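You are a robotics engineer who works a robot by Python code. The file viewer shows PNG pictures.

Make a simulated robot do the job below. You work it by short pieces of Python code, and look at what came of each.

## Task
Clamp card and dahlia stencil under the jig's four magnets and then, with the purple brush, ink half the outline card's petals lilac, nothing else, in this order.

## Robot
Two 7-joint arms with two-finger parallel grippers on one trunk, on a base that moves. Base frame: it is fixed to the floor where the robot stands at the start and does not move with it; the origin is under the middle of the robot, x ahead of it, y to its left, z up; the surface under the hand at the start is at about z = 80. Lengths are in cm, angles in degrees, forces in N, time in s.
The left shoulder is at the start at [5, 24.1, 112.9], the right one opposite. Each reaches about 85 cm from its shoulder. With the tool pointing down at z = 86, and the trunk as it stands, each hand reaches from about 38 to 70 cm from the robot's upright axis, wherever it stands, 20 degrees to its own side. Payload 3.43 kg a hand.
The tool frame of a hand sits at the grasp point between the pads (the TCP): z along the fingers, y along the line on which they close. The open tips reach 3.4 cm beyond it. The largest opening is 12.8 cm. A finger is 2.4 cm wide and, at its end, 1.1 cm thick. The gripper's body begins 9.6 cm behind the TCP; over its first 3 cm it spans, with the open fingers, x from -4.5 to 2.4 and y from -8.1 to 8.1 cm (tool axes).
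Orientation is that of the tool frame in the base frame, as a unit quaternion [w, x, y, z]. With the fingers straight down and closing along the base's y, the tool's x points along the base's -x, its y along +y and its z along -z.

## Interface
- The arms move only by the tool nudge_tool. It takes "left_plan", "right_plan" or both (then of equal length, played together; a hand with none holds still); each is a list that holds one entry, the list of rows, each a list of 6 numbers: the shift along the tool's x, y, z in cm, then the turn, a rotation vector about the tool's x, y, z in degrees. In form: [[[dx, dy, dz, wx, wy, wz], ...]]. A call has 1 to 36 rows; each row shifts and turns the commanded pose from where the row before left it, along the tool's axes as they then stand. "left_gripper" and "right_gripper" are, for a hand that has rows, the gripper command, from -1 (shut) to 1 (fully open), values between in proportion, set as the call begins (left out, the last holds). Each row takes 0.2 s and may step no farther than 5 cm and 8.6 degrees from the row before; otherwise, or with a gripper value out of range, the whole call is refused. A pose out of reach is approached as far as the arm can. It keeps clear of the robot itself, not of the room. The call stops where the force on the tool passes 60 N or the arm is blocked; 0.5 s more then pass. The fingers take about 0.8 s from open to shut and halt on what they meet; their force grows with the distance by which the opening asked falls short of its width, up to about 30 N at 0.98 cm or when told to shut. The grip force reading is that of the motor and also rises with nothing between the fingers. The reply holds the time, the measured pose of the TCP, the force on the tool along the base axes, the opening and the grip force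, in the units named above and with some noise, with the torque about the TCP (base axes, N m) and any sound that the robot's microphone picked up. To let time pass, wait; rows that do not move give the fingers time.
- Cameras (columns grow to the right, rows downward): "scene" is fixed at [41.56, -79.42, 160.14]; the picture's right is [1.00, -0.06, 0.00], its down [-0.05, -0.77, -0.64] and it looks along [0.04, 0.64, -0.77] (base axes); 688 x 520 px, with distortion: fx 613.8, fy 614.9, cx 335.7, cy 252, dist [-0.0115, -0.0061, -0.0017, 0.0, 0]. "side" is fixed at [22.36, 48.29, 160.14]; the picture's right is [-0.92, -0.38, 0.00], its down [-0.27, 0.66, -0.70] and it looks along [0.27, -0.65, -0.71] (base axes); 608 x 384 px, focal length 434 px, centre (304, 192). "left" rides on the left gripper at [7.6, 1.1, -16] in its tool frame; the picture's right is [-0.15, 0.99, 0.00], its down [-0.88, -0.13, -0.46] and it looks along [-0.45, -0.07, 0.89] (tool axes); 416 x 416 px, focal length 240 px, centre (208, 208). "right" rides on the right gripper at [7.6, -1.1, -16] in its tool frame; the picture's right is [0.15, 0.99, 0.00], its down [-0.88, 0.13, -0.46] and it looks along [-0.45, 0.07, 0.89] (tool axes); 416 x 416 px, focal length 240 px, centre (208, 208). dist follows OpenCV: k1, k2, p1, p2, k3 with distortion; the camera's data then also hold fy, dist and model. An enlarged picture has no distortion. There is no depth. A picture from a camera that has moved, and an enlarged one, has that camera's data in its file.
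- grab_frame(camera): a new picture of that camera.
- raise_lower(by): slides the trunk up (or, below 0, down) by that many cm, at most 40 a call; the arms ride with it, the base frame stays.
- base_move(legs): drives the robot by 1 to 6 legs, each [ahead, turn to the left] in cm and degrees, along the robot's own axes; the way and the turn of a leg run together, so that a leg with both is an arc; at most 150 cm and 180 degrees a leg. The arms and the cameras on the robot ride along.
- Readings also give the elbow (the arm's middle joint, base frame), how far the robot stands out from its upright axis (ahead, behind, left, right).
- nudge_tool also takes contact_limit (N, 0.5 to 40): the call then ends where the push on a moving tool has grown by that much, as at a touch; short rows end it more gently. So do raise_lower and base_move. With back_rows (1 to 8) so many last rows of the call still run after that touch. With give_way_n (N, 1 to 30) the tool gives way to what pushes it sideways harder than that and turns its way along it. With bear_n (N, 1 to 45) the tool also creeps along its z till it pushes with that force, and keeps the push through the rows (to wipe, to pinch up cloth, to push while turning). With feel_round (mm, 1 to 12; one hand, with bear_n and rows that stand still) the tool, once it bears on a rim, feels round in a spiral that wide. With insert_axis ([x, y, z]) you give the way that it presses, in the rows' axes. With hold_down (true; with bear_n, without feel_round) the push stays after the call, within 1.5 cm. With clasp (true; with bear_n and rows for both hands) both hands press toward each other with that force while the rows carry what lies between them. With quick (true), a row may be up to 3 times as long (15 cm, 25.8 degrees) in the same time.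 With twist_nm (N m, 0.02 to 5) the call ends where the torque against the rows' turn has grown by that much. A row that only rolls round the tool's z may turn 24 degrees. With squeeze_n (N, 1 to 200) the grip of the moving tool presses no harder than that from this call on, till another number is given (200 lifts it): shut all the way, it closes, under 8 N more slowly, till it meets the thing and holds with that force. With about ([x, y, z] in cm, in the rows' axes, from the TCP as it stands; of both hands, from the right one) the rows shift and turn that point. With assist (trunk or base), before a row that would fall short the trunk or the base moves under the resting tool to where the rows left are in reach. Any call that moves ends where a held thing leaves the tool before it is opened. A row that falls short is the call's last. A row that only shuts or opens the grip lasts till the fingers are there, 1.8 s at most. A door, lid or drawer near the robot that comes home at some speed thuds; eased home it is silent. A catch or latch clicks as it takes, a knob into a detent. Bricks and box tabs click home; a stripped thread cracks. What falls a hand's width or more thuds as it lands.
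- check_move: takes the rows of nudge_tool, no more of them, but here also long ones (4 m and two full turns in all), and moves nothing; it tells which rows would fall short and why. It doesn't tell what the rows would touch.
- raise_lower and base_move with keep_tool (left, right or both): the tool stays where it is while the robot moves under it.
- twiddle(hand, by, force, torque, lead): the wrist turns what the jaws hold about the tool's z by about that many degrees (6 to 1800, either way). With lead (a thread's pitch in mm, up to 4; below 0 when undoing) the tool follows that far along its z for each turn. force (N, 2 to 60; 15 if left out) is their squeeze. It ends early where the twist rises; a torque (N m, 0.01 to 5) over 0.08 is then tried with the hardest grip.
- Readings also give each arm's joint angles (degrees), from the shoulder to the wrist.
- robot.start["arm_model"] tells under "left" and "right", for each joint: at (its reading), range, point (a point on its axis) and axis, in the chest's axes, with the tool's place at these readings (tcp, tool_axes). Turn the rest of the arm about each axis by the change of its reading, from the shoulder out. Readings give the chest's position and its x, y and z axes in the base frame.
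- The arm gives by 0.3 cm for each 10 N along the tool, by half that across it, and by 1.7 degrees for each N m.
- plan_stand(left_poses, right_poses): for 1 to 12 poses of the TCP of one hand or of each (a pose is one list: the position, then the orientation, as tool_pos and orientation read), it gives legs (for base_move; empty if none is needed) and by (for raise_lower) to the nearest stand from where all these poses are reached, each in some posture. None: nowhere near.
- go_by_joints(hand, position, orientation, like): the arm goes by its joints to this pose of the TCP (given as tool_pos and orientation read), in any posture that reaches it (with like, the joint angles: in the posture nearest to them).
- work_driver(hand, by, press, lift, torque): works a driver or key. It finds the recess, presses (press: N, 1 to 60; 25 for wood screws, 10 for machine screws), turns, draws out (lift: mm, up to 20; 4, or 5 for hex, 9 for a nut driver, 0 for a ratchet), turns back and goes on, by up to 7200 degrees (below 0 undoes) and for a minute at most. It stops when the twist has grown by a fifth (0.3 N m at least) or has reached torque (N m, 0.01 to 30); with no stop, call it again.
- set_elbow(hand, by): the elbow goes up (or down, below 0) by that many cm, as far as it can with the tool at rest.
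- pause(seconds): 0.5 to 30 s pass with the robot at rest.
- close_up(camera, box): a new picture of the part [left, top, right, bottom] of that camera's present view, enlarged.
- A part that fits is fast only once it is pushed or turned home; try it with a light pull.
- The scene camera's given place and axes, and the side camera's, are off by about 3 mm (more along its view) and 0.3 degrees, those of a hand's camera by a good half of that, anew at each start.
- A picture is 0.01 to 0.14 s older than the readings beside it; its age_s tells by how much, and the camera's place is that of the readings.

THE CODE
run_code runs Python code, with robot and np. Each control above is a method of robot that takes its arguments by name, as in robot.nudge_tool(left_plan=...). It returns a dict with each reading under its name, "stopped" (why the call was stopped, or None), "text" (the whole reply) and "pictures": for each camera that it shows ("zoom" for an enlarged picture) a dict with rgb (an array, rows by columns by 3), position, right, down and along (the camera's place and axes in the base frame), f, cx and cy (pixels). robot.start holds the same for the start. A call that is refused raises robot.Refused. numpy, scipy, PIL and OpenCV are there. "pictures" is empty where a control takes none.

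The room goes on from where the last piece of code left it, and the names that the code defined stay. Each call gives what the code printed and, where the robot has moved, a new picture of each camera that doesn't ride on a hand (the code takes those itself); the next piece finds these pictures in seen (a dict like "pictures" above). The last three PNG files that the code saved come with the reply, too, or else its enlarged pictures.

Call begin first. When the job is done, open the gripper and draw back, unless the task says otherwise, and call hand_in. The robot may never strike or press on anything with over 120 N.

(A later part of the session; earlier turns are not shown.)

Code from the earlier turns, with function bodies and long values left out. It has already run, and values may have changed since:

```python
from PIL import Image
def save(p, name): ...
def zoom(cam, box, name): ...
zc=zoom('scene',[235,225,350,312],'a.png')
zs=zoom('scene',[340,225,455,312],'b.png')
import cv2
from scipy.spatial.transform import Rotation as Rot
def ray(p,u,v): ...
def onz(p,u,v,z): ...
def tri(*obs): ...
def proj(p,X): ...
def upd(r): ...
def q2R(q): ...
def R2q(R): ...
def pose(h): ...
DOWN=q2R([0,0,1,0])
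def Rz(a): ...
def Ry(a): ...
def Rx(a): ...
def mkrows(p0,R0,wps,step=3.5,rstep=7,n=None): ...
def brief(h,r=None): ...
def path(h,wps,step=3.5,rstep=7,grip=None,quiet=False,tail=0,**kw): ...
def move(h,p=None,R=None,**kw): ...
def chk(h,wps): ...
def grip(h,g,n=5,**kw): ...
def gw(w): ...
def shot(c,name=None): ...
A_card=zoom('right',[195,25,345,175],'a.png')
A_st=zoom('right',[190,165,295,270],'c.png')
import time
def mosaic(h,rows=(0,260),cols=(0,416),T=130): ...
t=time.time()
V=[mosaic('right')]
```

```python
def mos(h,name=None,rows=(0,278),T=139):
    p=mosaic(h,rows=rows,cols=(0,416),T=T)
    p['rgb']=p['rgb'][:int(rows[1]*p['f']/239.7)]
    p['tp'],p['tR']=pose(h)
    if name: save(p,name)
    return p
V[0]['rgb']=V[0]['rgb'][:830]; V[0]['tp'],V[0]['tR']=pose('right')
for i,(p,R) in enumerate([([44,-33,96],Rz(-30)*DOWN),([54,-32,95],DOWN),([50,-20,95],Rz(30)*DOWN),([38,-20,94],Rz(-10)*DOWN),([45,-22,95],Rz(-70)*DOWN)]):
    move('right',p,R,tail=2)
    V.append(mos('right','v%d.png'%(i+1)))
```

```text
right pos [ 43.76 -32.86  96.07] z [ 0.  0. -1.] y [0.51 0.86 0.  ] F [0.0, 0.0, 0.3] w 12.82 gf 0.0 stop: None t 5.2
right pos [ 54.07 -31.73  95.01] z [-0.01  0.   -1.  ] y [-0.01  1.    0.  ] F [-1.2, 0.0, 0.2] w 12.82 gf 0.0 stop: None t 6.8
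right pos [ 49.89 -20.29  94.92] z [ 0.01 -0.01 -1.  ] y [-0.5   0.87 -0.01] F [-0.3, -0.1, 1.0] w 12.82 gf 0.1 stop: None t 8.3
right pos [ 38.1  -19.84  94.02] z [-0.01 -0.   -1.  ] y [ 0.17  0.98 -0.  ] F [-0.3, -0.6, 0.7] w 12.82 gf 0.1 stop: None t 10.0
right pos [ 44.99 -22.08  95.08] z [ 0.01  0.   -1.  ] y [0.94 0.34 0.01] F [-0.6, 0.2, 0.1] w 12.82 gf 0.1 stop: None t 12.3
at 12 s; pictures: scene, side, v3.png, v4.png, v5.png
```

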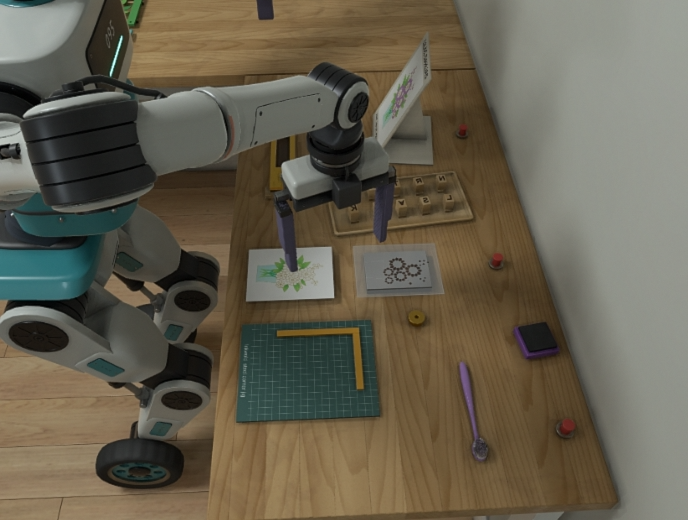

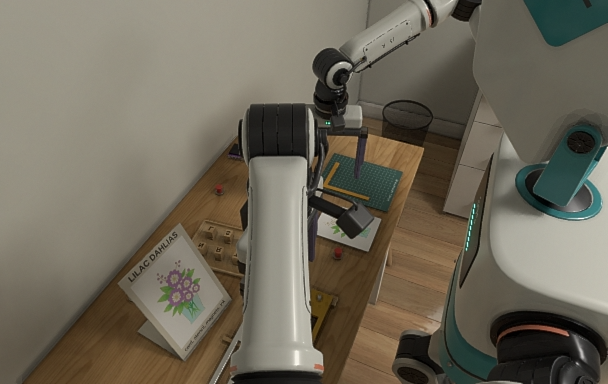

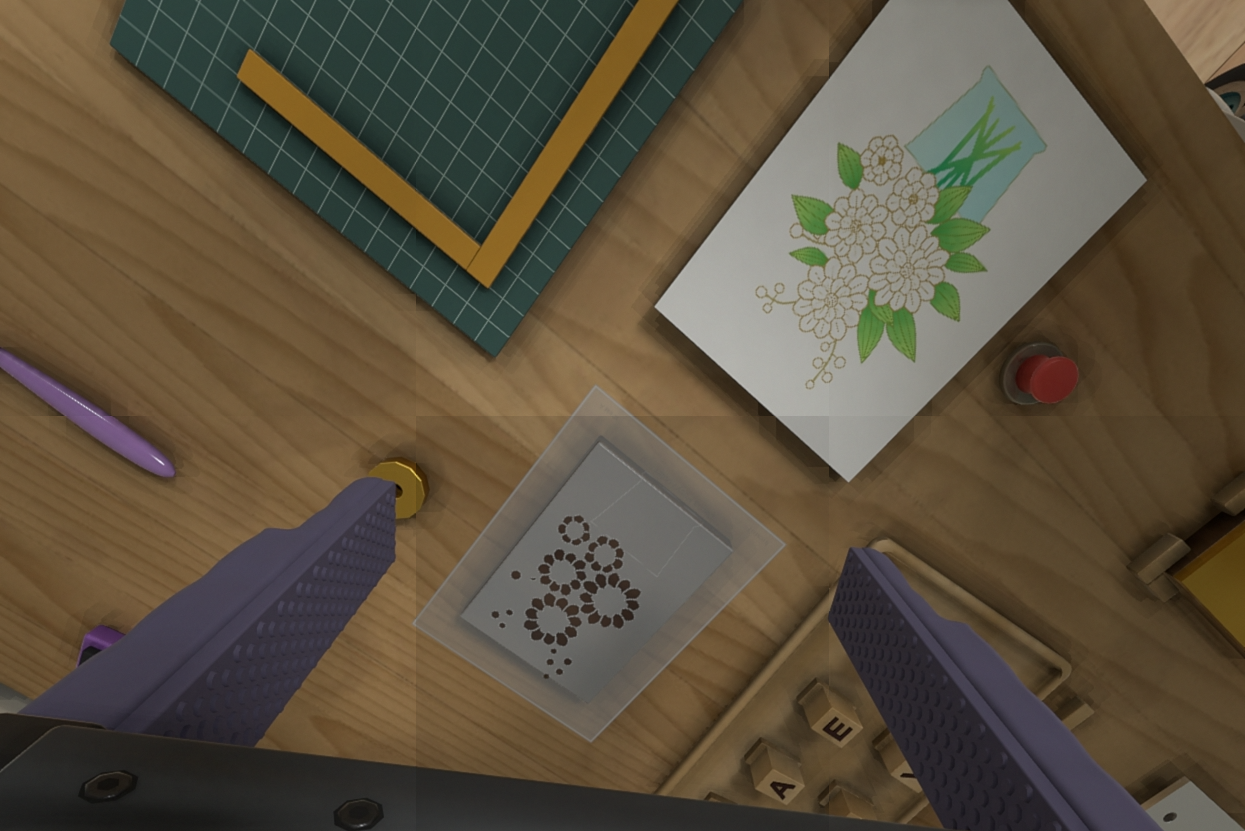

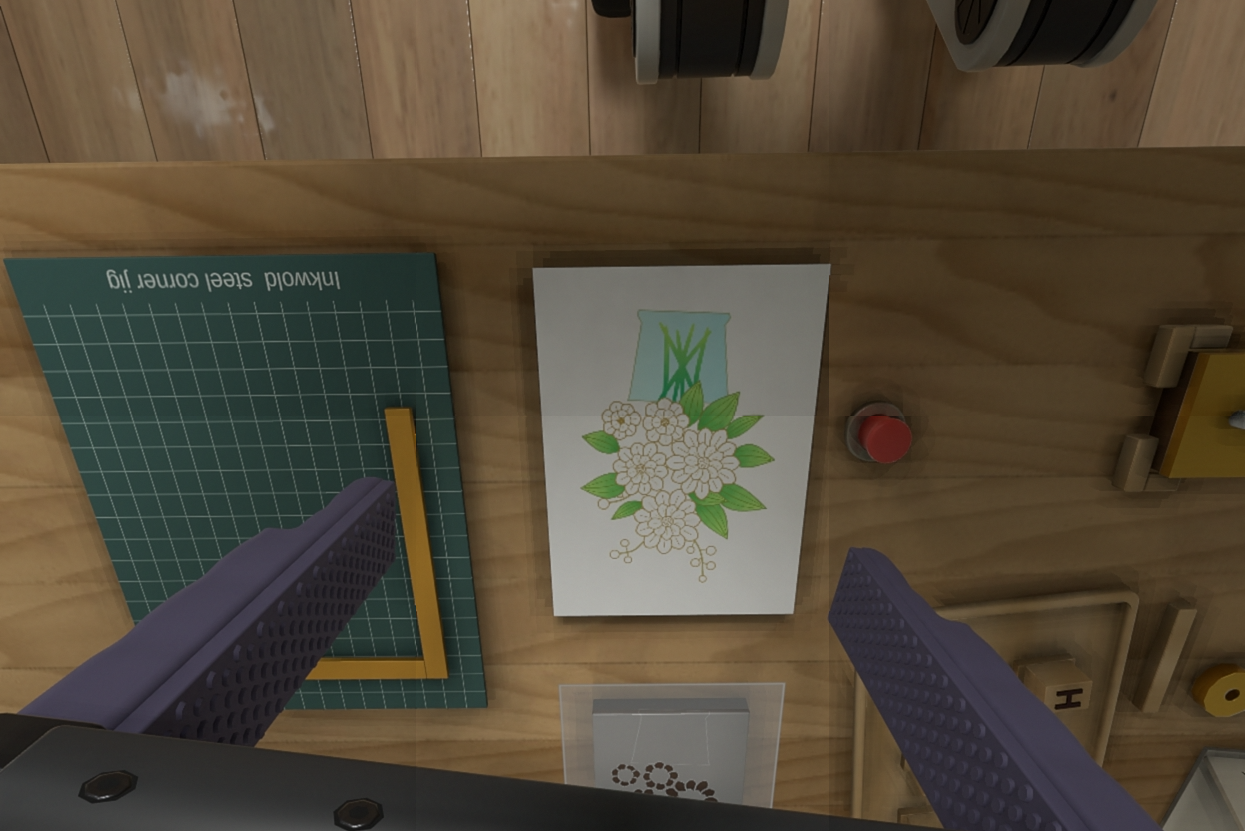

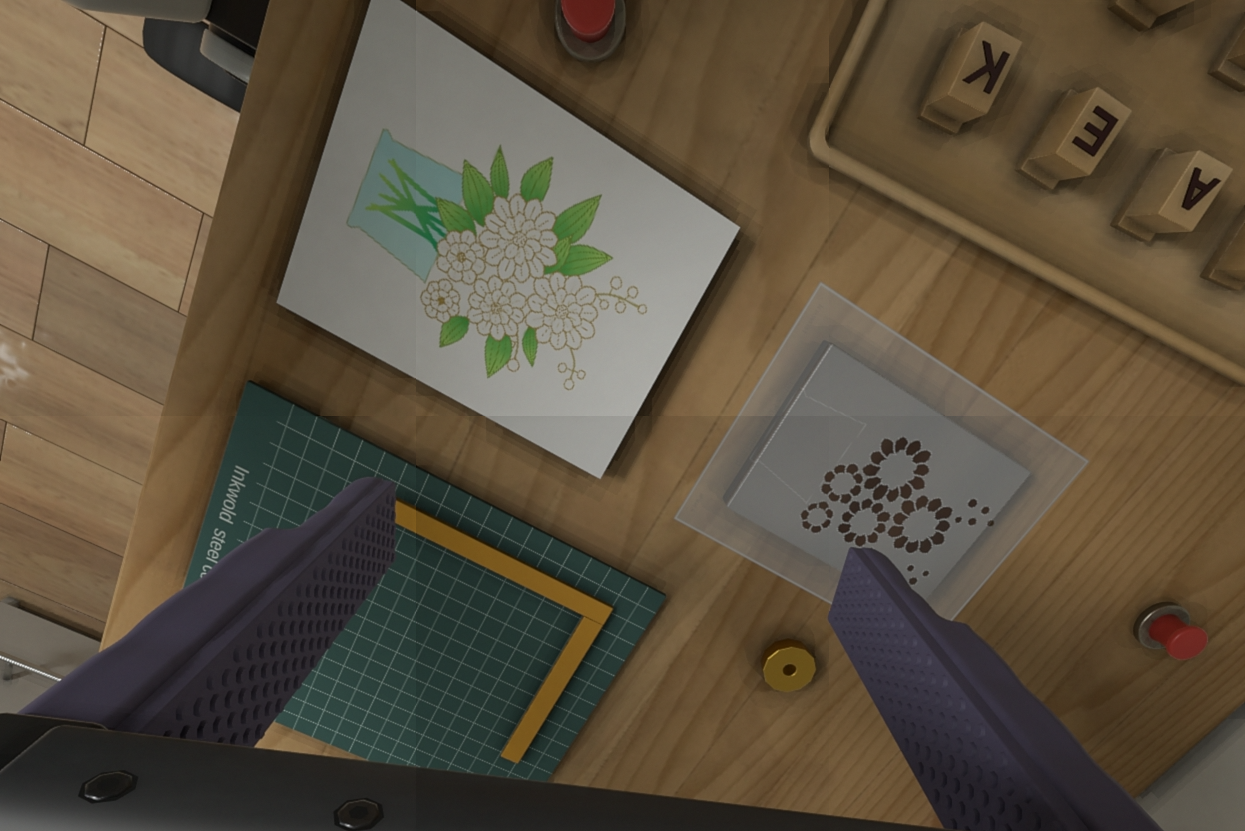

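View /workdir/runs/start0/v1.png

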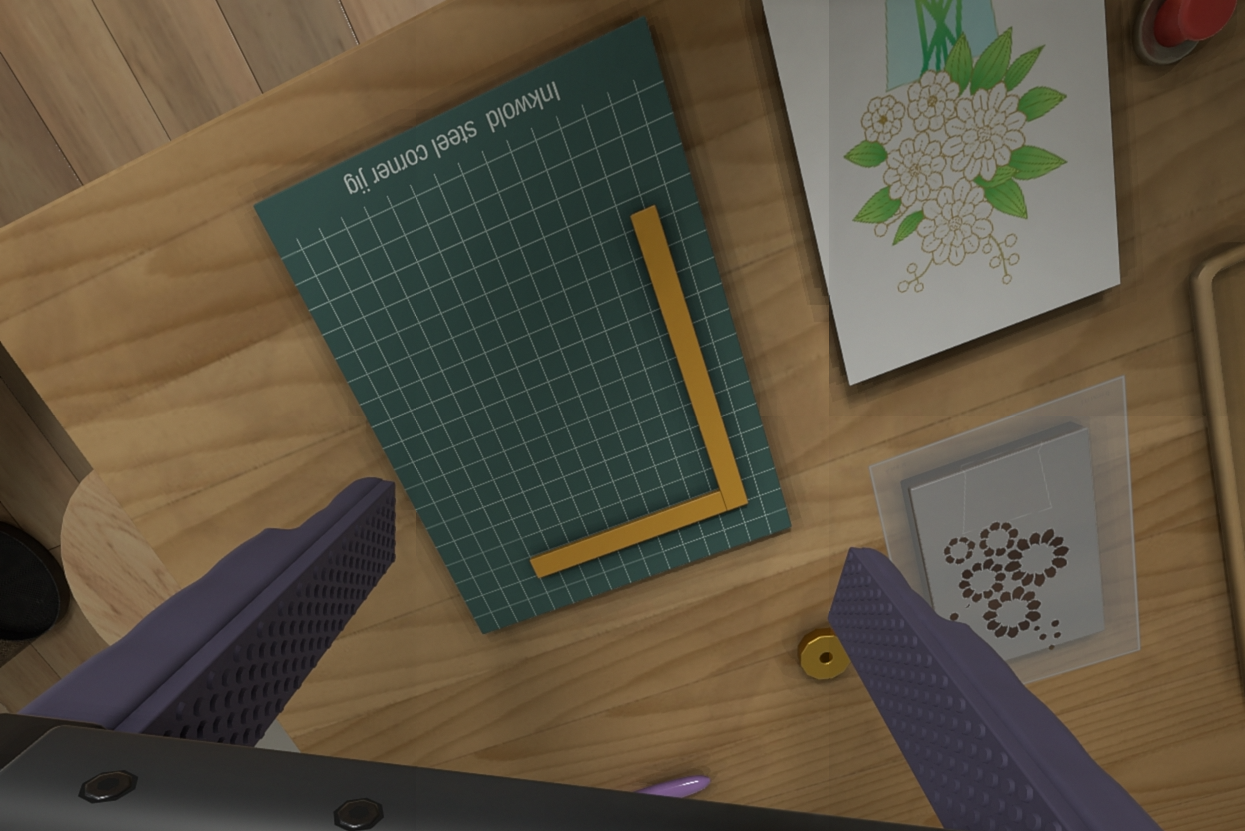

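View /workdir/runs/start0/v2.png

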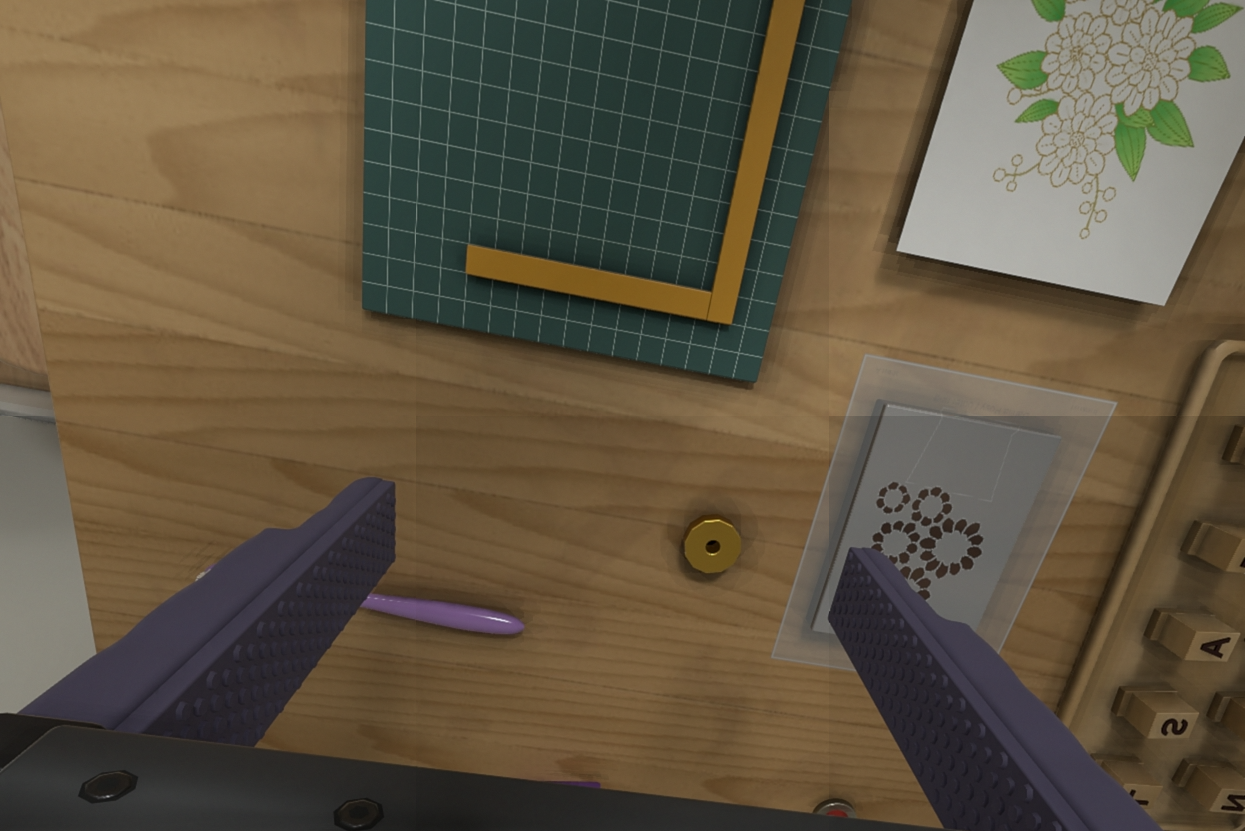

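```python
from scipy.optimize import least_squares
OBS={
'c_nr':{0:(757,115),4:(533,268),5:(277,301)},
'c_nl':{0:(1031,171),3:(1146,180),4:(830,264)},
'c_fl':{0:(918,524),1:(1120,284),2:(1164,305),3:(848,481),4:(793,613),5:(740,228)},
'c_fr':{0:(690,486),1:(850,385),2:(897,250),3:(655,307),4:(554,615),5:(600,478)},
's_nr':{0:(677,562),1:(869,466),2:(865,354),3:(596,385),4:(559,684),5:(675,518)},
's_nl':{0:(893,597),1:(1124,376),2:(1117,402),3:(785,545),4:(785,682),5:(821,283)},
's_fl':{0:(821,824),1:(1140,650),3:(591,742),5:(1088,461)},
's_fr':{0:(634,798),2:(772,657),3:(413,623)},
'f_out':{0:(566,538),1:(747,503),2:(731,324),3:(488,288),4:(447,678),5:(613,609)},
'f_in':{0:(546,515),1:(721,492),2:(712,292),3:(482,246),4:(423,660),5:(586,615)},
'f_rend_out':{0:(342,502),1:(539,577),2:(466,273),3:(237,76),5:(518,763)},
'f_rend_in':{0:(342,482),1:(531,558),2:(468,245),3:(249,51),5:(501,754)},
'f_nend_in':{0:(574,236),1:(631,216),4:(385,409)},
'f_nend_out':{0:(599,240),1:(654,206),4:(412,408)},
'j_fl':{0:(595,580),1:(791,529),2:(755,381),3:(495,356),4:(487,707),5:(665,595)},
'j_fr':{0:(262,527),1:(482,633),2:(362,308),3:(110,42)},
'j_nl':{0:(659,85),1:(645,16),4:(434,253),5:(249,380)},
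'j_nr':{1:(254,206),4:(4,259)},
'mag1':{0:(1043,358),3:(1053,379),4:(886,438)},
'nut':{0:(572,709),1:(826,658),2:(713,547),5:(789,670)},
'btip':{0:(422,773),1:(710,782),2:(524,627),3:(174,473)},
}
def corr(p,x):
    A=np.array([p['right'],p['down'],p['along']]).T
    U,_,Vt=np.linalg.svd(A);A=U@Vt
    B=A@Rot.from_rotvec(np.radians(x[3:6])).as_matrix()
    q=dict(p); q['position']=p['position']+A@x[:3]; q['right'],q['down'],q['along']=B.T
    return q
names=list(OBS)
X0=np.array([tri(*[(V[i],*uv) for i,uv in OBS[n].items()])[0] for n in names])
def res(x):
    Vs=[corr(v,x[:6]) for v in V]; P=x[6:].reshape(-1,3); r=[]
    for n,X in zip(names,P):
        for i,uv in OBS[n].items(): r+=list(proj(Vs[i],X)-np.array(uv))
    return np.r_[r,x[:3]/0.17,x[3:6]/0.17]
x0=np.r_[np.zeros(6),X0.ravel()]
print('rms0',np.sqrt(np.mean(res(x0)**2)))
s=least_squares(res,x0,loss='soft_l1')
print('rms',np.sqrt(np.mean(s.fun**2)),s.x[:6])
CAL={'right':s.x[:6].copy(),'left':np.zeros(6)}
PT=dict(zip(names,s.x[6:].reshape(-1,3)))
for n,a in zip(names,X0): print(n,PT[n],a)
```

```text
rms0 2.006784528076458
rms 1.7538227050435833 [ 0.26  0.5   0.06  0.7  -0.38  0.05]
c_nr [ 30.82 -22.7   81.69] [ 30.71 -22.77  81.33]
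c_nl [ 31.07 -12.05  81.54] [ 30.91 -12.13  81.31]
c_fl [ 44.88 -12.39  81.59] [ 44.76 -12.4   81.47]
c_fr [ 44.64 -22.95  81.62] [ 44.56 -23.    81.44]
s_nr [ 48.29 -22.99  81.46] [ 48.22 -23.03  81.37]
s_nl [ 48.52 -12.5   81.52] [ 48.42 -12.47  81.39]
s_fl [ 62.02 -12.87  81.82] [ 62.05 -12.76  81.7 ]
s_fr [ 62.22 -23.25  81.14] [ 62.06 -23.31  81.35]
f_out [ 48.05 -28.31  80.99] [ 48.   -28.38  80.89]
f_in [ 47.07 -29.3   80.96] [ 47.02 -29.34  80.86]
f_rend_out [ 47.83 -38.66  80.97] [ 47.81 -38.66  80.91]
f_rend_in [ 46.92 -38.69  80.78] [ 46.88 -38.66  80.77]
f_nend_in [ 35.64 -28.96  81.49] [ 35.55 -29.04  81.19]
f_nend_out [ 35.64 -28.01  81.06] [ 35.56 -28.09  80.87]
j_fl [ 50.04 -26.77  80.58] [ 50.02 -26.82  80.42]
j_fr [ 49.63 -42.52  80.87] [ 49.7  -42.69  80.43]
j_nl [ 30.29 -26.33  80.91] [ 30.17 -26.41  80.56]
j_nr [ 29.89 -42.13  80.98] [ 29.87 -42.05  80.88]
mag1 [37.29 -9.32 81.68] [37.12 -9.39 81.68]
nut [ 57.1  -27.17  81.21] [ 57.07 -27.15  81.13]
btip [ 62.63 -35.08  80.69] [ 62.56 -35.06  80.78]
at 12 s; pictures: none, as the robot has not moved
```

```python
groups=[['c_nr','c_nl','c_fl','c_fr'],['s_nr','s_nl','s_fl','s_fr'],['f_out','f_in','f_rend_out','f_rend_in','f_nend_in','f_nend_out'],['j_fl','j_fr','j_nl','j_nr']]
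nv=len(V)
def res2(x,sp=0.05,sr=0.15):
    Vs=[corr(corr(v,x[:6]),x[7+6*i:13+6*i]) for i,v in enumerate(V)]
    for v in Vs: v['f']=v['f']*(1+x[6])
    P=dict(zip(names,x[7+6*nv:].reshape(-1,3))); r=[]
    for n in names:
        for i,uv in OBS[n].items(): r+=list((proj(Vs[i],P[n])-np.array(uv))/0.7)
    pv=x[7:7+6*nv].reshape(-1,6)
    g=[]
    for G in groups:
        z=np.array([P[n][2] for n in G]); g+=list((z-z.mean())/0.01)
    return np.r_[r,x[:3]/0.17,x[3:6]/0.17,x[6]/0.005,pv[:,:3].ravel()/sp,pv[:,3:].ravel()/sr,g]
s=least_squares(res2,np.r_[np.zeros(7+6*nv),X0.ravel()],loss='soft_l1')
nobs=2*sum(len(o) for o in OBS.values())
print('rms px',0.7*np.sqrt(np.mean(s.fun[:nobs]**2)),s.x[:7], s.x[6])
print(s.x[7:7+6*nv].reshape(-1,6))
PT=dict(zip(names,s.x[7+6*nv:].reshape(-1,3)))
for n in names: print(n,PT[n])
for v in V:
    print(v['tR'].inv().apply(v['position']-v['tp']), v['f'], v['cx'])
print(np.linalg.norm(PT['c_nr']-PT['c_fr']),np.linalg.norm(PT['c_fl']-PT['c_fr']),np.linalg.norm(PT['s_nr']-PT['s_fr']),np.linalg.norm(PT['s_fl']-PT['s_fr']))
```

```text
rms px 0.5835295439609238 [ 0.11  0.07  0.03  0.02 -0.14  0.04  0.  ] 0.0001728519201145579
[[ 0.    0.01 -0.07  0.17 -0.05  0.05]
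 [-0.03  0.02  0.02 -0.07 -0.22 -0.02]
 [ 0.04  0.    0.07 -0.03  0.06  0.03]
 [-0.   -0.04 -0.01  0.02 -0.04 -0.13]
 [ 0.01  0.02  0.02 -0.06  0.06  0.11]
 [-0.01 -0.01 -0.02  0.03  0.02 -0.02]]
c_nr [ 30.76 -22.72  81.45]
c_nl [ 30.99 -12.13  81.45]
c_fl [ 44.84 -12.41  81.45]
c_fr [ 44.62 -23.    81.45]
s_nr [ 48.27 -23.04  81.39]
s_nl [ 48.49 -12.49  81.39]
s_fl [ 62.28 -12.75  81.39]
s_fr [ 62.05 -23.3   81.39]
f_out [ 48.06 -28.38  80.86]
f_in [ 47.06 -29.34  80.86]
f_rend_out [ 47.84 -38.7   80.86]
f_rend_in [ 46.89 -38.66  80.86]
f_nend_in [ 35.6  -29.1   80.86]
f_nend_out [ 35.6  -28.11  80.86]
j_fl [ 50.05 -26.83  80.43]
j_fr [ 49.71 -42.73  80.43]
j_nl [ 30.18 -26.42  80.43]
j_nr [ 29.87 -42.33  80.43]
mag1 [37.18 -9.43 81.85]
nut [ 57.11 -27.19  81.13]
btip [ 62.62 -35.12  80.68]
[  7.7   -0.97 -15.85] 767.0 665.5
[  7.76  -1.06 -16.09] 717.3000000000001 622.5
[  7.76  -1.31 -16.09] 717.3000000000001 622.5
[  7.53  -1.05 -15.99] 717.3000000000001 622.5
[  7.6   -1.1  -16.01] 717.3000000000001 622.5
[  7.66  -1.01 -16.03] 717.3000000000001 622.5
13.86698557942528 10.592673500438535 13.77918612144153 10.555796935384238
at 12 s; pictures: none, as the robot has not moved
```

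```python
move('right',[40,-36,88],DOWN,grip=-1,tail=3)
L=[]
for i in range(6):
    r=upd(robot.pause(seconds=0.5)); L.append(r['right_tool_pos']+r['right_orientation']+r['right_force'])
with np.printoptions(precision=3): print(np.array(L))
p=mos('right','a.png')
r=move('right',[40,-36,85],DOWN,tail=2)
r=move('right',[40,-36,83.0],DOWN,step=0.1,contact_limit=2.5)
print(r['text'])
r=upd(robot.pause(seconds=1)); brief('right')
```

```text
right pos [ 40.05 -36.1   87.96] z [-0.  0. -1.] y [-0.  1.  0.] F [-0.1, -0.2, 0.1] w 0.04 gf 21.0 stop: None t 15.2
[[ 40.06  -36.08   87.96   -0.002  -0.001   1.      0.001  -0.4    -0.4
   -0.2  ]
 [ 40.06  -36.08   87.97   -0.002  -0.001   1.      0.001   0.5     0.7
    0.   ]
 [ 40.06  -36.08   87.97   -0.002  -0.001   1.      0.001   0.7     0.6
   -0.3  ]
 [ 40.06  -36.08   87.97   -0.002  -0.001   1.      0.001   0.7     0.
   -1.3  ]
 [ 40.06  -36.08   87.97   -0.002  -0.001   1.      0.001  -0.7     0.1
   -0.2  ]
 [ 40.06  -36.08   87.97   -0.002  -0.001   1.      0.001  -0.5    -0.7
   -0.3  ]]
right pos [ 39.88 -35.76  85.15] z [-0.  0. -1.] y [-0.  1.  0.] F [-0.3, -0.2, -0.9] w 0.04 gf 20.9 stop: None t 19.0
right pos [ 40.14 -36.05  83.85] z [-0.  0. -1.] y [-0.  1.  0.] F [0.5, -0.3, 0.3] w 0.04 gf 20.6 stop: stopped in row 13 (right hand): the force on the tool changed by as much as was asked; the commanded pose now lies on the row's line, as far along as the tool got t 22.1
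time_s: 22.1
left_tool_pos: [35.99, 19.94, 112.1]
left_orientation: [-0.001, 0.001, 1.0, -0.001]
left_force: [1.2, -0.9, -0.9]
left_ft_torque: [0.0, -0.01, 0.01]
left_gripper_width: 12.77
left_finger_force: 0.1
left_joint angles: [126.6, 47.3, -90.3, 109.0, -56.9, 106.2, -113.5]
left_elbow: [23.11, 45.31, 126.29]
right_tool_pos: [40.14, -36.05, 83.85]
right_orientation: [-0.002, -0.001, 1.0, 0.001]
right_force: [0.5, -0.3, 0.3]
right_ft_torque: [-0.02, -0.02, 0.01]
right_gripper_width: 0.04
right_finger_force: 20.6
right_joint angles: [-52.3, 116.8, 32.7, 111.8, -82.4, 63.5, -141.5]
right_elbow: [18.18, -51.63, 120.92]
right joints allow a turn about the tool's z of: [330.0, -30.0]
trunk travel left (down, up): [-30.0, 10.1]
robot x, y, heading: [0.04, 0.1, -0.1]
stands out: [45.0, 28.0, 51.5, 58.6]
chest position: [0.03, 0.01, 112.84]
chest axes: [[1.0, 0.0, 0.0], [0.0, 1.0, 0.0], [0.0, 0.0, 1.0]]
stopped in row 13 (right hand): the force on the tool changed by as much as was asked; the commanded pose now lies on the row's line, as far along as the tool got
right pos [ 40.13 -36.05  83.85] z [-0.  0. -1.] y [-0.  1.  0.] F [0.3, -0.3, -0.2] w 0.04 gf 20.5 stop: None t 23.1
at 23 s; pictures: scene, side, a.png
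```

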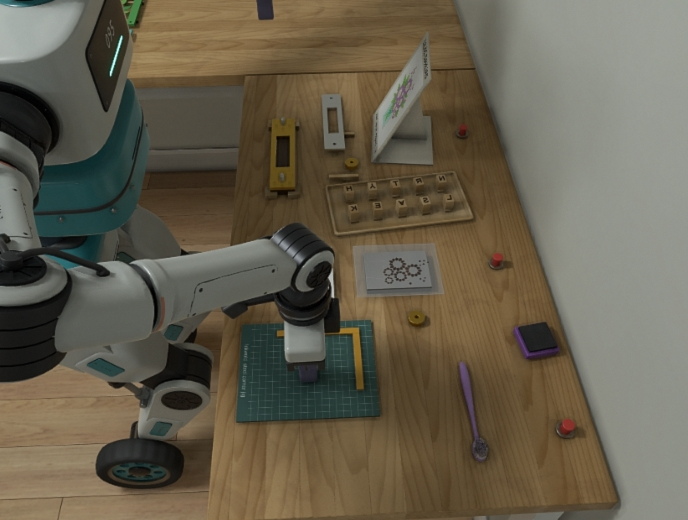

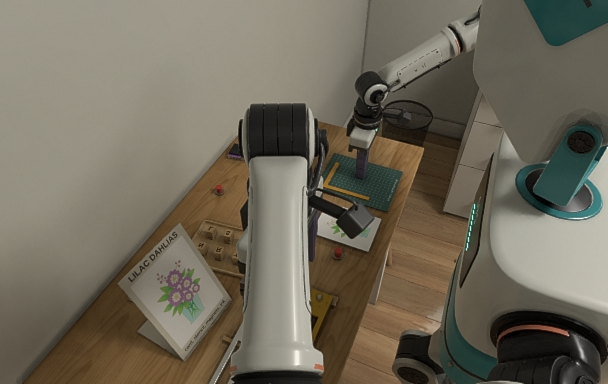

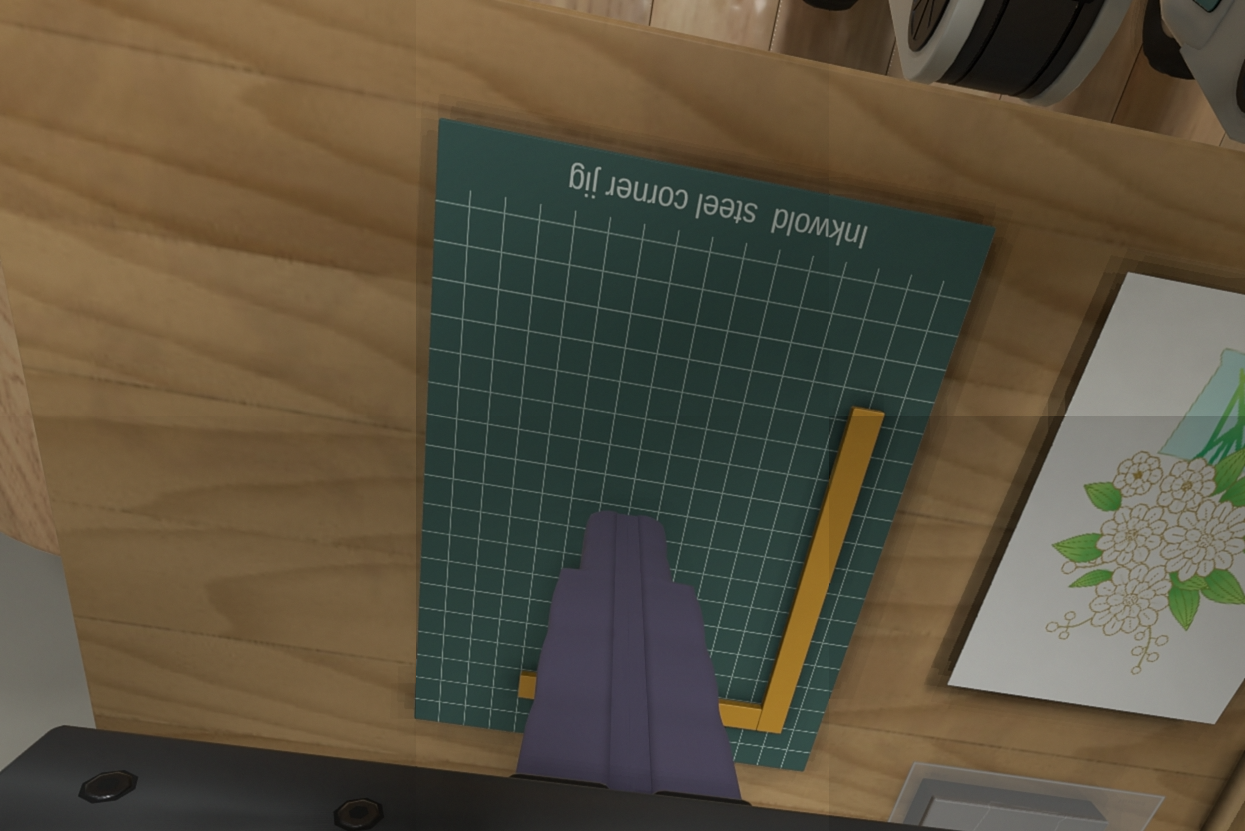

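```python
def rel(h,d,n=1,tail=4,quiet=False,**kw):
    p,R=pose(h)
    row=[float(x) for x in R.inv().apply(np.array(d,float)/n)]+[0.,0.,0.]
    r=upd(robot.nudge_tool(**{h+'_plan':[[row]*n+[[0.]*6]*tail]},**kw))
    if not quiet: brief(h)
    return r
for i in range(6):
    r=rel('right',[0,0,-0.05],tail=6)
    if r['right_force'][2]>4: break
print(r['text'][-600:])
p=zoom('right',[170,130,250,210],'a.png')
```

```text
right pos [ 40.13 -36.05  83.85] z [-0.  0. -1.] y [-0.  1.  0.] F [-0.6, -1.3, 2.9] w 0.04 gf 21.0 stop: None t 24.5
right pos [ 40.13 -36.05  83.85] z [-0.  0. -1.] y [-0.  1.  0.] F [-0.2, -0.8, 2.6] w 0.04 gf 21.1 stop: None t 26.0
right pos [ 40.13 -36.05  83.85] z [-0.  0. -1.] y [-0.  1.  0.] F [-0.9, 0.4, 2.6] w 0.04 gf 20.8 stop: None t 27.5
right pos [ 40.13 -36.05  83.85] z [-0. -0. -1.] y [-0.  1.  0.] F [-2.2, -1.1, 4.5] w 0.04 gf 20.8 stop: None t 29.0
orientation: [-0.001, -0.001, 1.0, 0.0]
right_force: [-2.2, -1.1, 4.5]
right_mean force: [-0.93, -0.8, 4.94]
right_ft_torque: [-0.03, 0.03, 0.03]
right_gripper_width: 0.04
right_finger_force: 20.8
right_joint angles: [-52.3, 116.8, 32.7, 111.8, -82.4, 63.5, -141.4]
right_elbow: [17.78, -51.48, 120.73]
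right joints allow a turn about the tool's z of: [330.0, -30.0]
trunk travel left (down, up): [-30.0, 10.1]
robot x, y, heading: [0.04, 0.1, -0.1]
stands out: [45.0, 28.0, 51.6, 58.6]
chest position: [0.0, 0.03, 112.84]
chest axes: [[1.0, 0.0, 0.0004], [0.0, 1.0, -0.0002], [-0.0004, 0.0002, 1.0]]
at 29 s; pictures: scene, side, a.png
```

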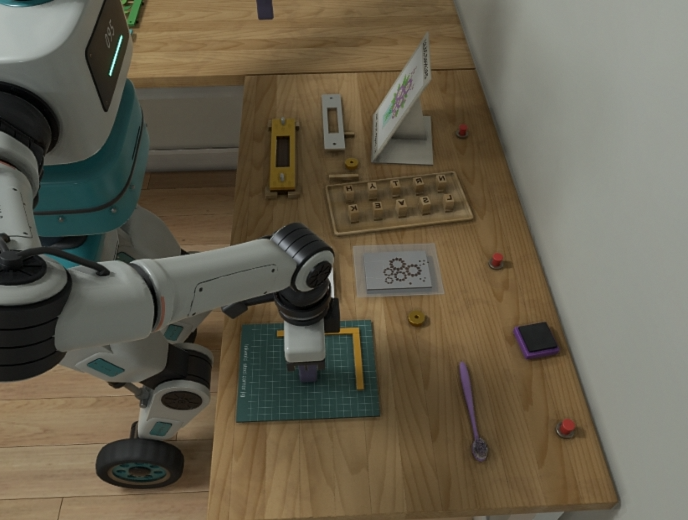

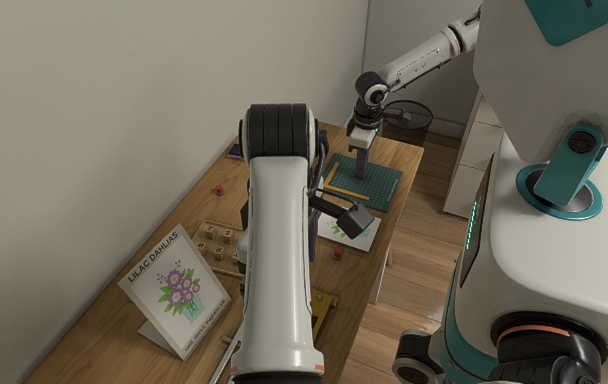

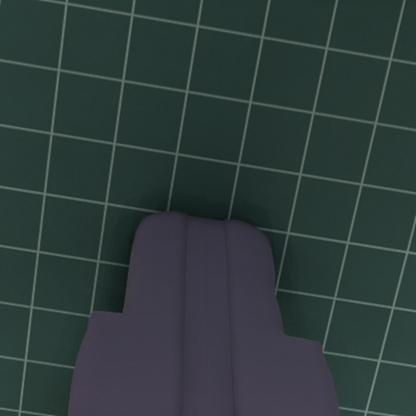

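```python
CAL['right']=s.x[:6].copy()
def cmos(h,name=None,**kw):
    return corr(mos(h,name,**kw),CAL[h])
def czoom(h,box,name=None):
    p=robot.close_up(camera=h,box=[float(b) for b in box])['pictures']['zoom']
    if name: save(p,name)
    return corr(p,CAL[h]) if h in CAL else p
def goto(h,p,R,tol=0.05,it=3,**kw):
    r=move(h,p,R,tail=4,quiet=True,**kw)
    for i in range(it):
        if r['stopped']: break
        p1,R1=pose(h)
        if np.linalg.norm(p1-p)<tol and np.degrees((R1.inv()*R).magnitude())<0.25: break
        r=move(h,p,R,tail=4,quiet=True)
    brief(h); return r
YAW=-1.16
RJ=Rz(YAW)*DOWN
ex=Rz(YAW).apply([1,0,0]); ey=Rz(YAW).apply([0,1,0]); ez=np.array([0,0,1.])
cc=np.mean([PT[n] for n in groups[0]],axis=0); print(cc)
rel('right',[0,0,4],n=3)
goto('right',np.r_[cc[:2],88],RJ,grip=gw(11.7))
goto('right',np.r_[cc[:2],86.0],RJ)
m=cmos('right','a.png')
```

```text
[ 37.8  -17.56  81.45]
right pos [ 40.06 -36.    87.76] z [-0.  0. -1.] y [-0.  1.  0.] F [-0.1, -1.0, 0.0] w 0.04 gf 20.6 stop: None t 30.5
right pos [ 37.79 -17.65  87.87] z [-0.  0. -1.] y [ 0.02  1.   -0.  ] F [-0.3, 0.3, -0.2] w 11.69 gf 0.1 stop: None t 35.9
right pos [ 37.82 -17.57  86.09] z [-0. -0. -1.] y [ 0.03  1.   -0.  ] F [0.4, -0.7, -0.6] w 11.69 gf 0.1 stop: None t 40.3
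at 40 s; pictures: scene, side, a.png
```

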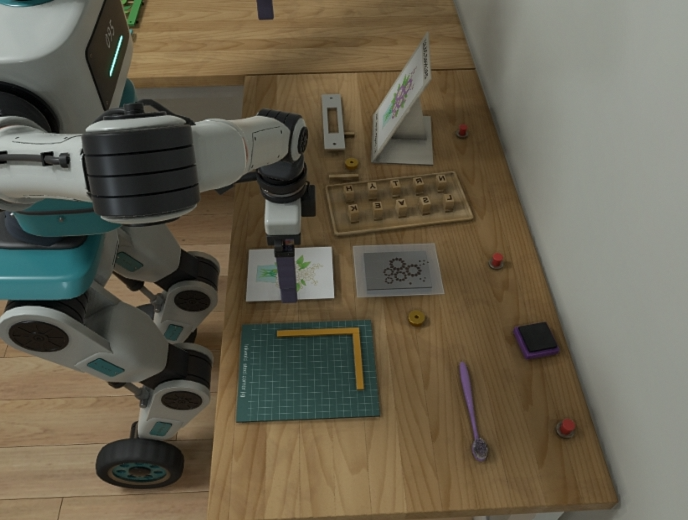

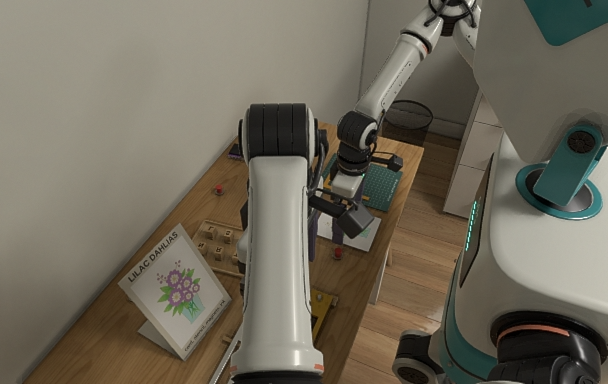

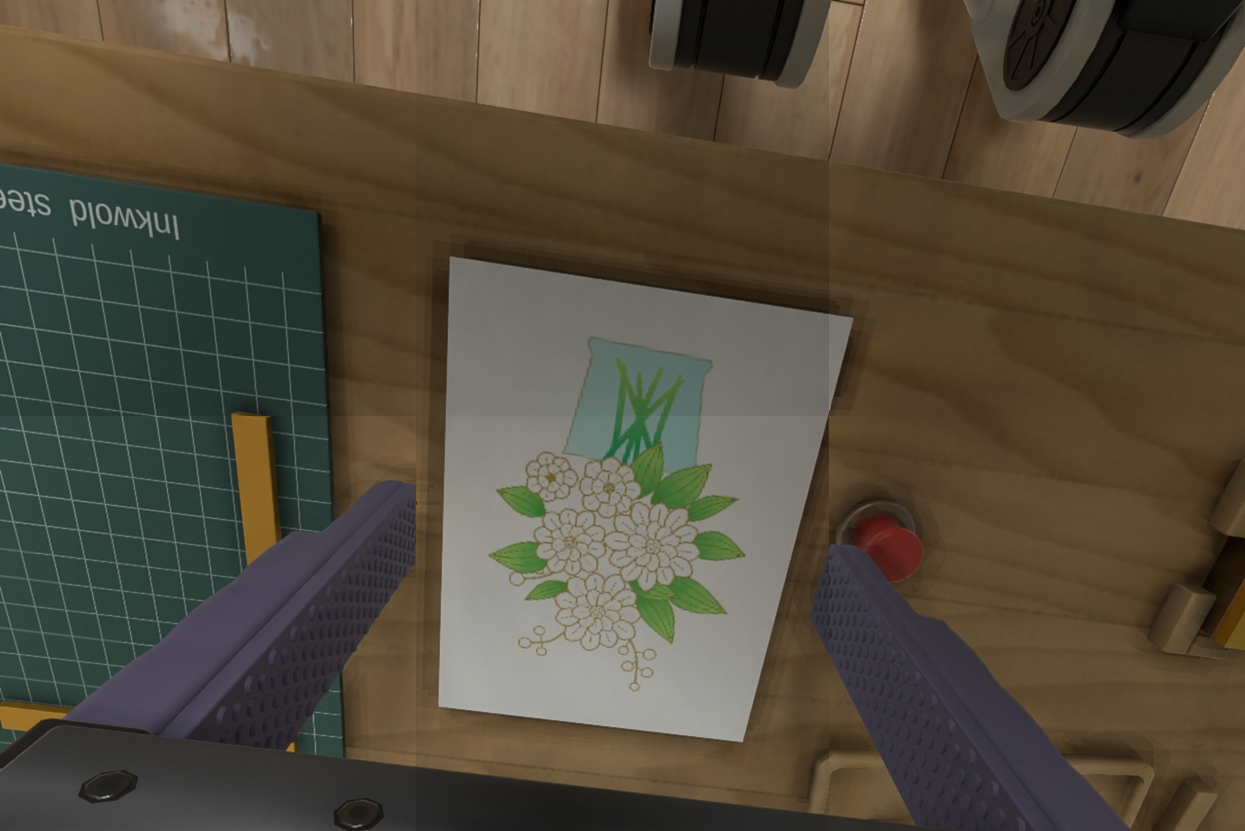

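```python
for uv in [(450,256),(853,318),(743,742),(439,706)]: print(onz(m,*uv,81.45))
print('mag',tri((m,893,553),(corr(V[0],CAL['right']),1043,358),(corr(V[3],CAL['right']),1053,379),(corr(V[4],CAL['right']),886,438)))
print('mag base',tri((m,877,536),(corr(V[0],CAL['right']),1031,356),(corr(V[3],CAL['right']),1034,374),(corr(V[4],CAL['right']),877,433)))
print(onz(m,838,536,80.3),onz(m,916,536,80.3),onz(m,863,553,81.9),onz(m,923,553,81.9))
def ortho(p,z,c,w,h,res=60,yaw=None):
    # top view, image right = +ex, image up = +ey ; c centre
    a=Rz(YAW if yaw is None else yaw); e1=a.apply([1,0,0]); e2=a.apply([0,1,0])
    W,H=int(w*res),int(h*res)
    uu,vv=np.meshgrid((np.arange(W)+.5-W/2)/res,-(np.arange(H)+.5-H/2)/res)
    P=np.array([c[0],c[1],z])+uu[...,None]*e1+vv[...,None]*e2-p['position']
    zz=P@p['along']
    mx=p['cx']+p['f']*(P@p['right'])/zz; my=p['cy']+p['f']*(P@p['down'])/zz
    return cv2.remap(p['rgb'],mx.astype(np.float32),my.astype(np.float32),cv2.INTER_CUBIC)
cm=cmos('right',rows=(70,280),T=70)
card0=cm
Image.fromarray(ortho(cm,81.45,cc,16,12,res=70)).save('a.png')
```

```text
[ 30.73 -22.71  81.45]
[ 30.97 -12.1   81.45]
[ 44.83 -12.37  81.45]
[ 44.58 -22.99  81.45]
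mag (array([37.2 , -9.36, 81.76]), [0.05, 0.14, 0.12, 0.14])
mag base (array([37.24, -9.31, 80.33]), [0.06, 0.11, 0.09, 0.05])
[ 37.34 -10.57  80.3 ] [37.05 -8.1  80.3 ] [ 37.26 -10.26  81.9 ] [37.05 -8.48 81.9 ]
at 40 s; pictures: a.png
```

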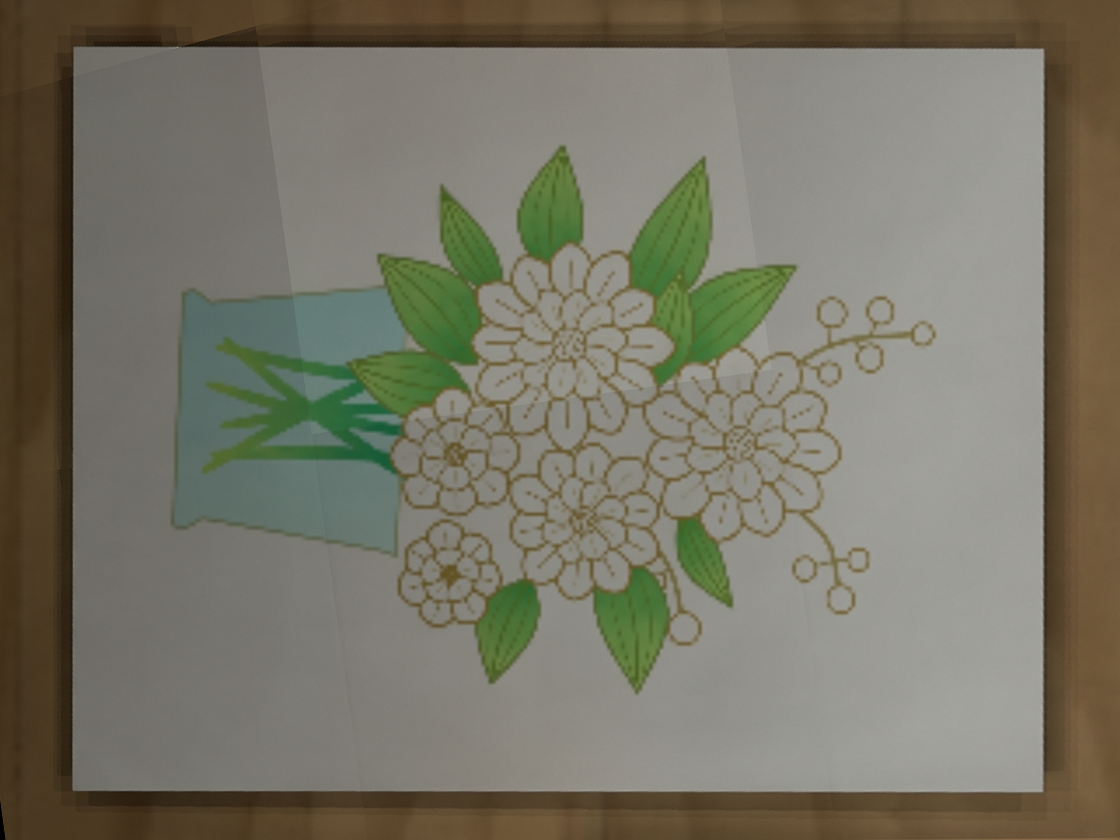

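```python
r=move('right',[37.79,-17.58,84.52],RJ,step=0.3,tail=3,contact_limit=4)
goto('right',np.array([37.79,-17.58,84.52]),RJ,it=1)
r=grip('right',-1,n=10,squeeze_n=2)
r=grip('right',-1,n=5)
m=cmos('right','a.png')
z=zoom('scene',[235,225,350,312],'b.png')
```

```text
right pos [ 37.82 -17.61  84.44] z [-0.  0. -1.] y [0.02 1.   0.  ] F [0.6, -0.4, 0.0] w 11.69 gf 0.1 stop: None t 42.3
right pos [ 37.88 -17.37  84.49] z [-0. -0. -1.] y [ 0.03  1.   -0.  ] F [-0.8, -0.1, -0.7] w 11.69 gf 0.0 stop: None t 44.5
right pos [ 37.88 -17.37  84.49] z [-0. -0. -1.] y [ 0.03  1.   -0.  ] F [0.1, -0.3, 0.1] w 10.67 gf 0.9 stop: None t 47.9
right pos [ 37.88 -17.37  84.49] z [-0. -0. -1.] y [ 0.03  1.   -0.  ] F [0.0, -0.1, 1.2] w 10.67 gf 1.2 stop: None t 49.0
at 49 s; pictures: scene, side, a.png, b.png
```

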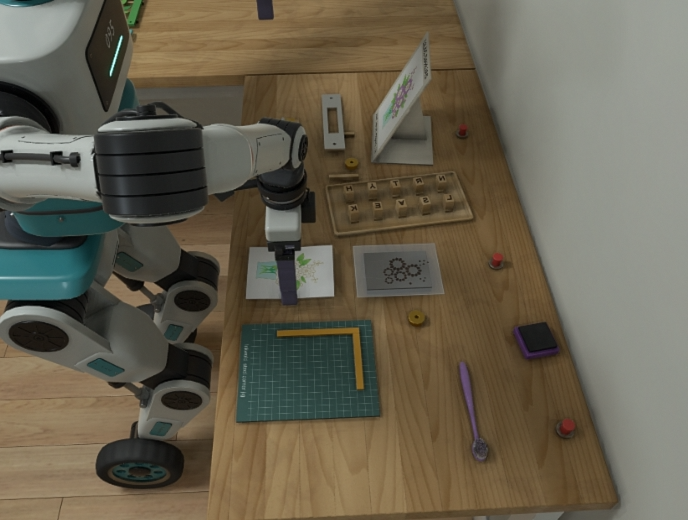

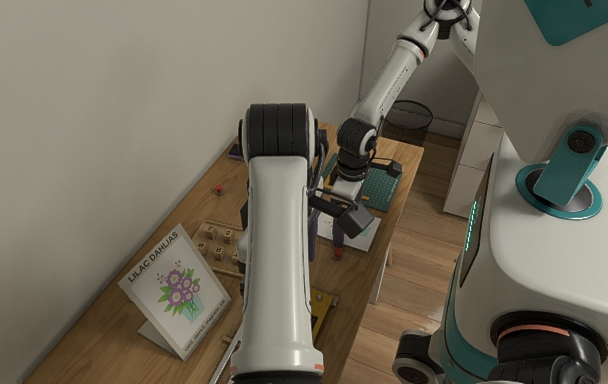

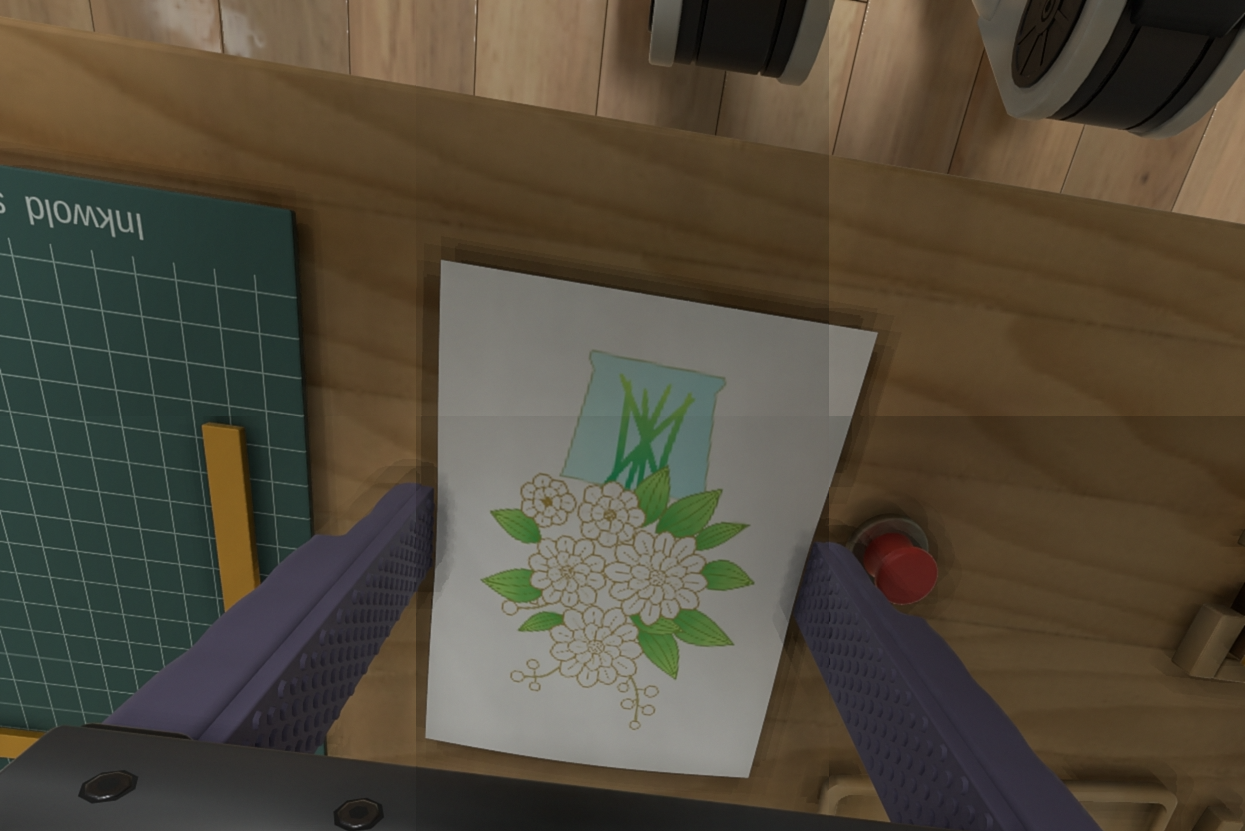

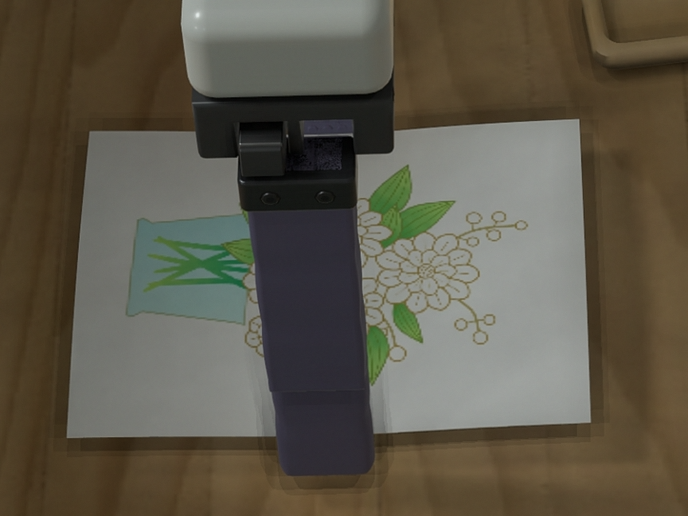

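```python
r=rel('right',[0,0,2.0],n=10,tail=3)
m=cmos('right','a.png')
z=zoom('scene',[235,215,350,302],'b.png')
```

```text
right pos [ 37.97 -17.49  86.56] z [-0. -0. -1.] y [ 0.03  1.   -0.  ] F [0.8, -0.4, -0.1] w 10.67 gf 1.3 stop: None t 51.7
at 52 s; pictures: scene, side, a.png, b.png
```

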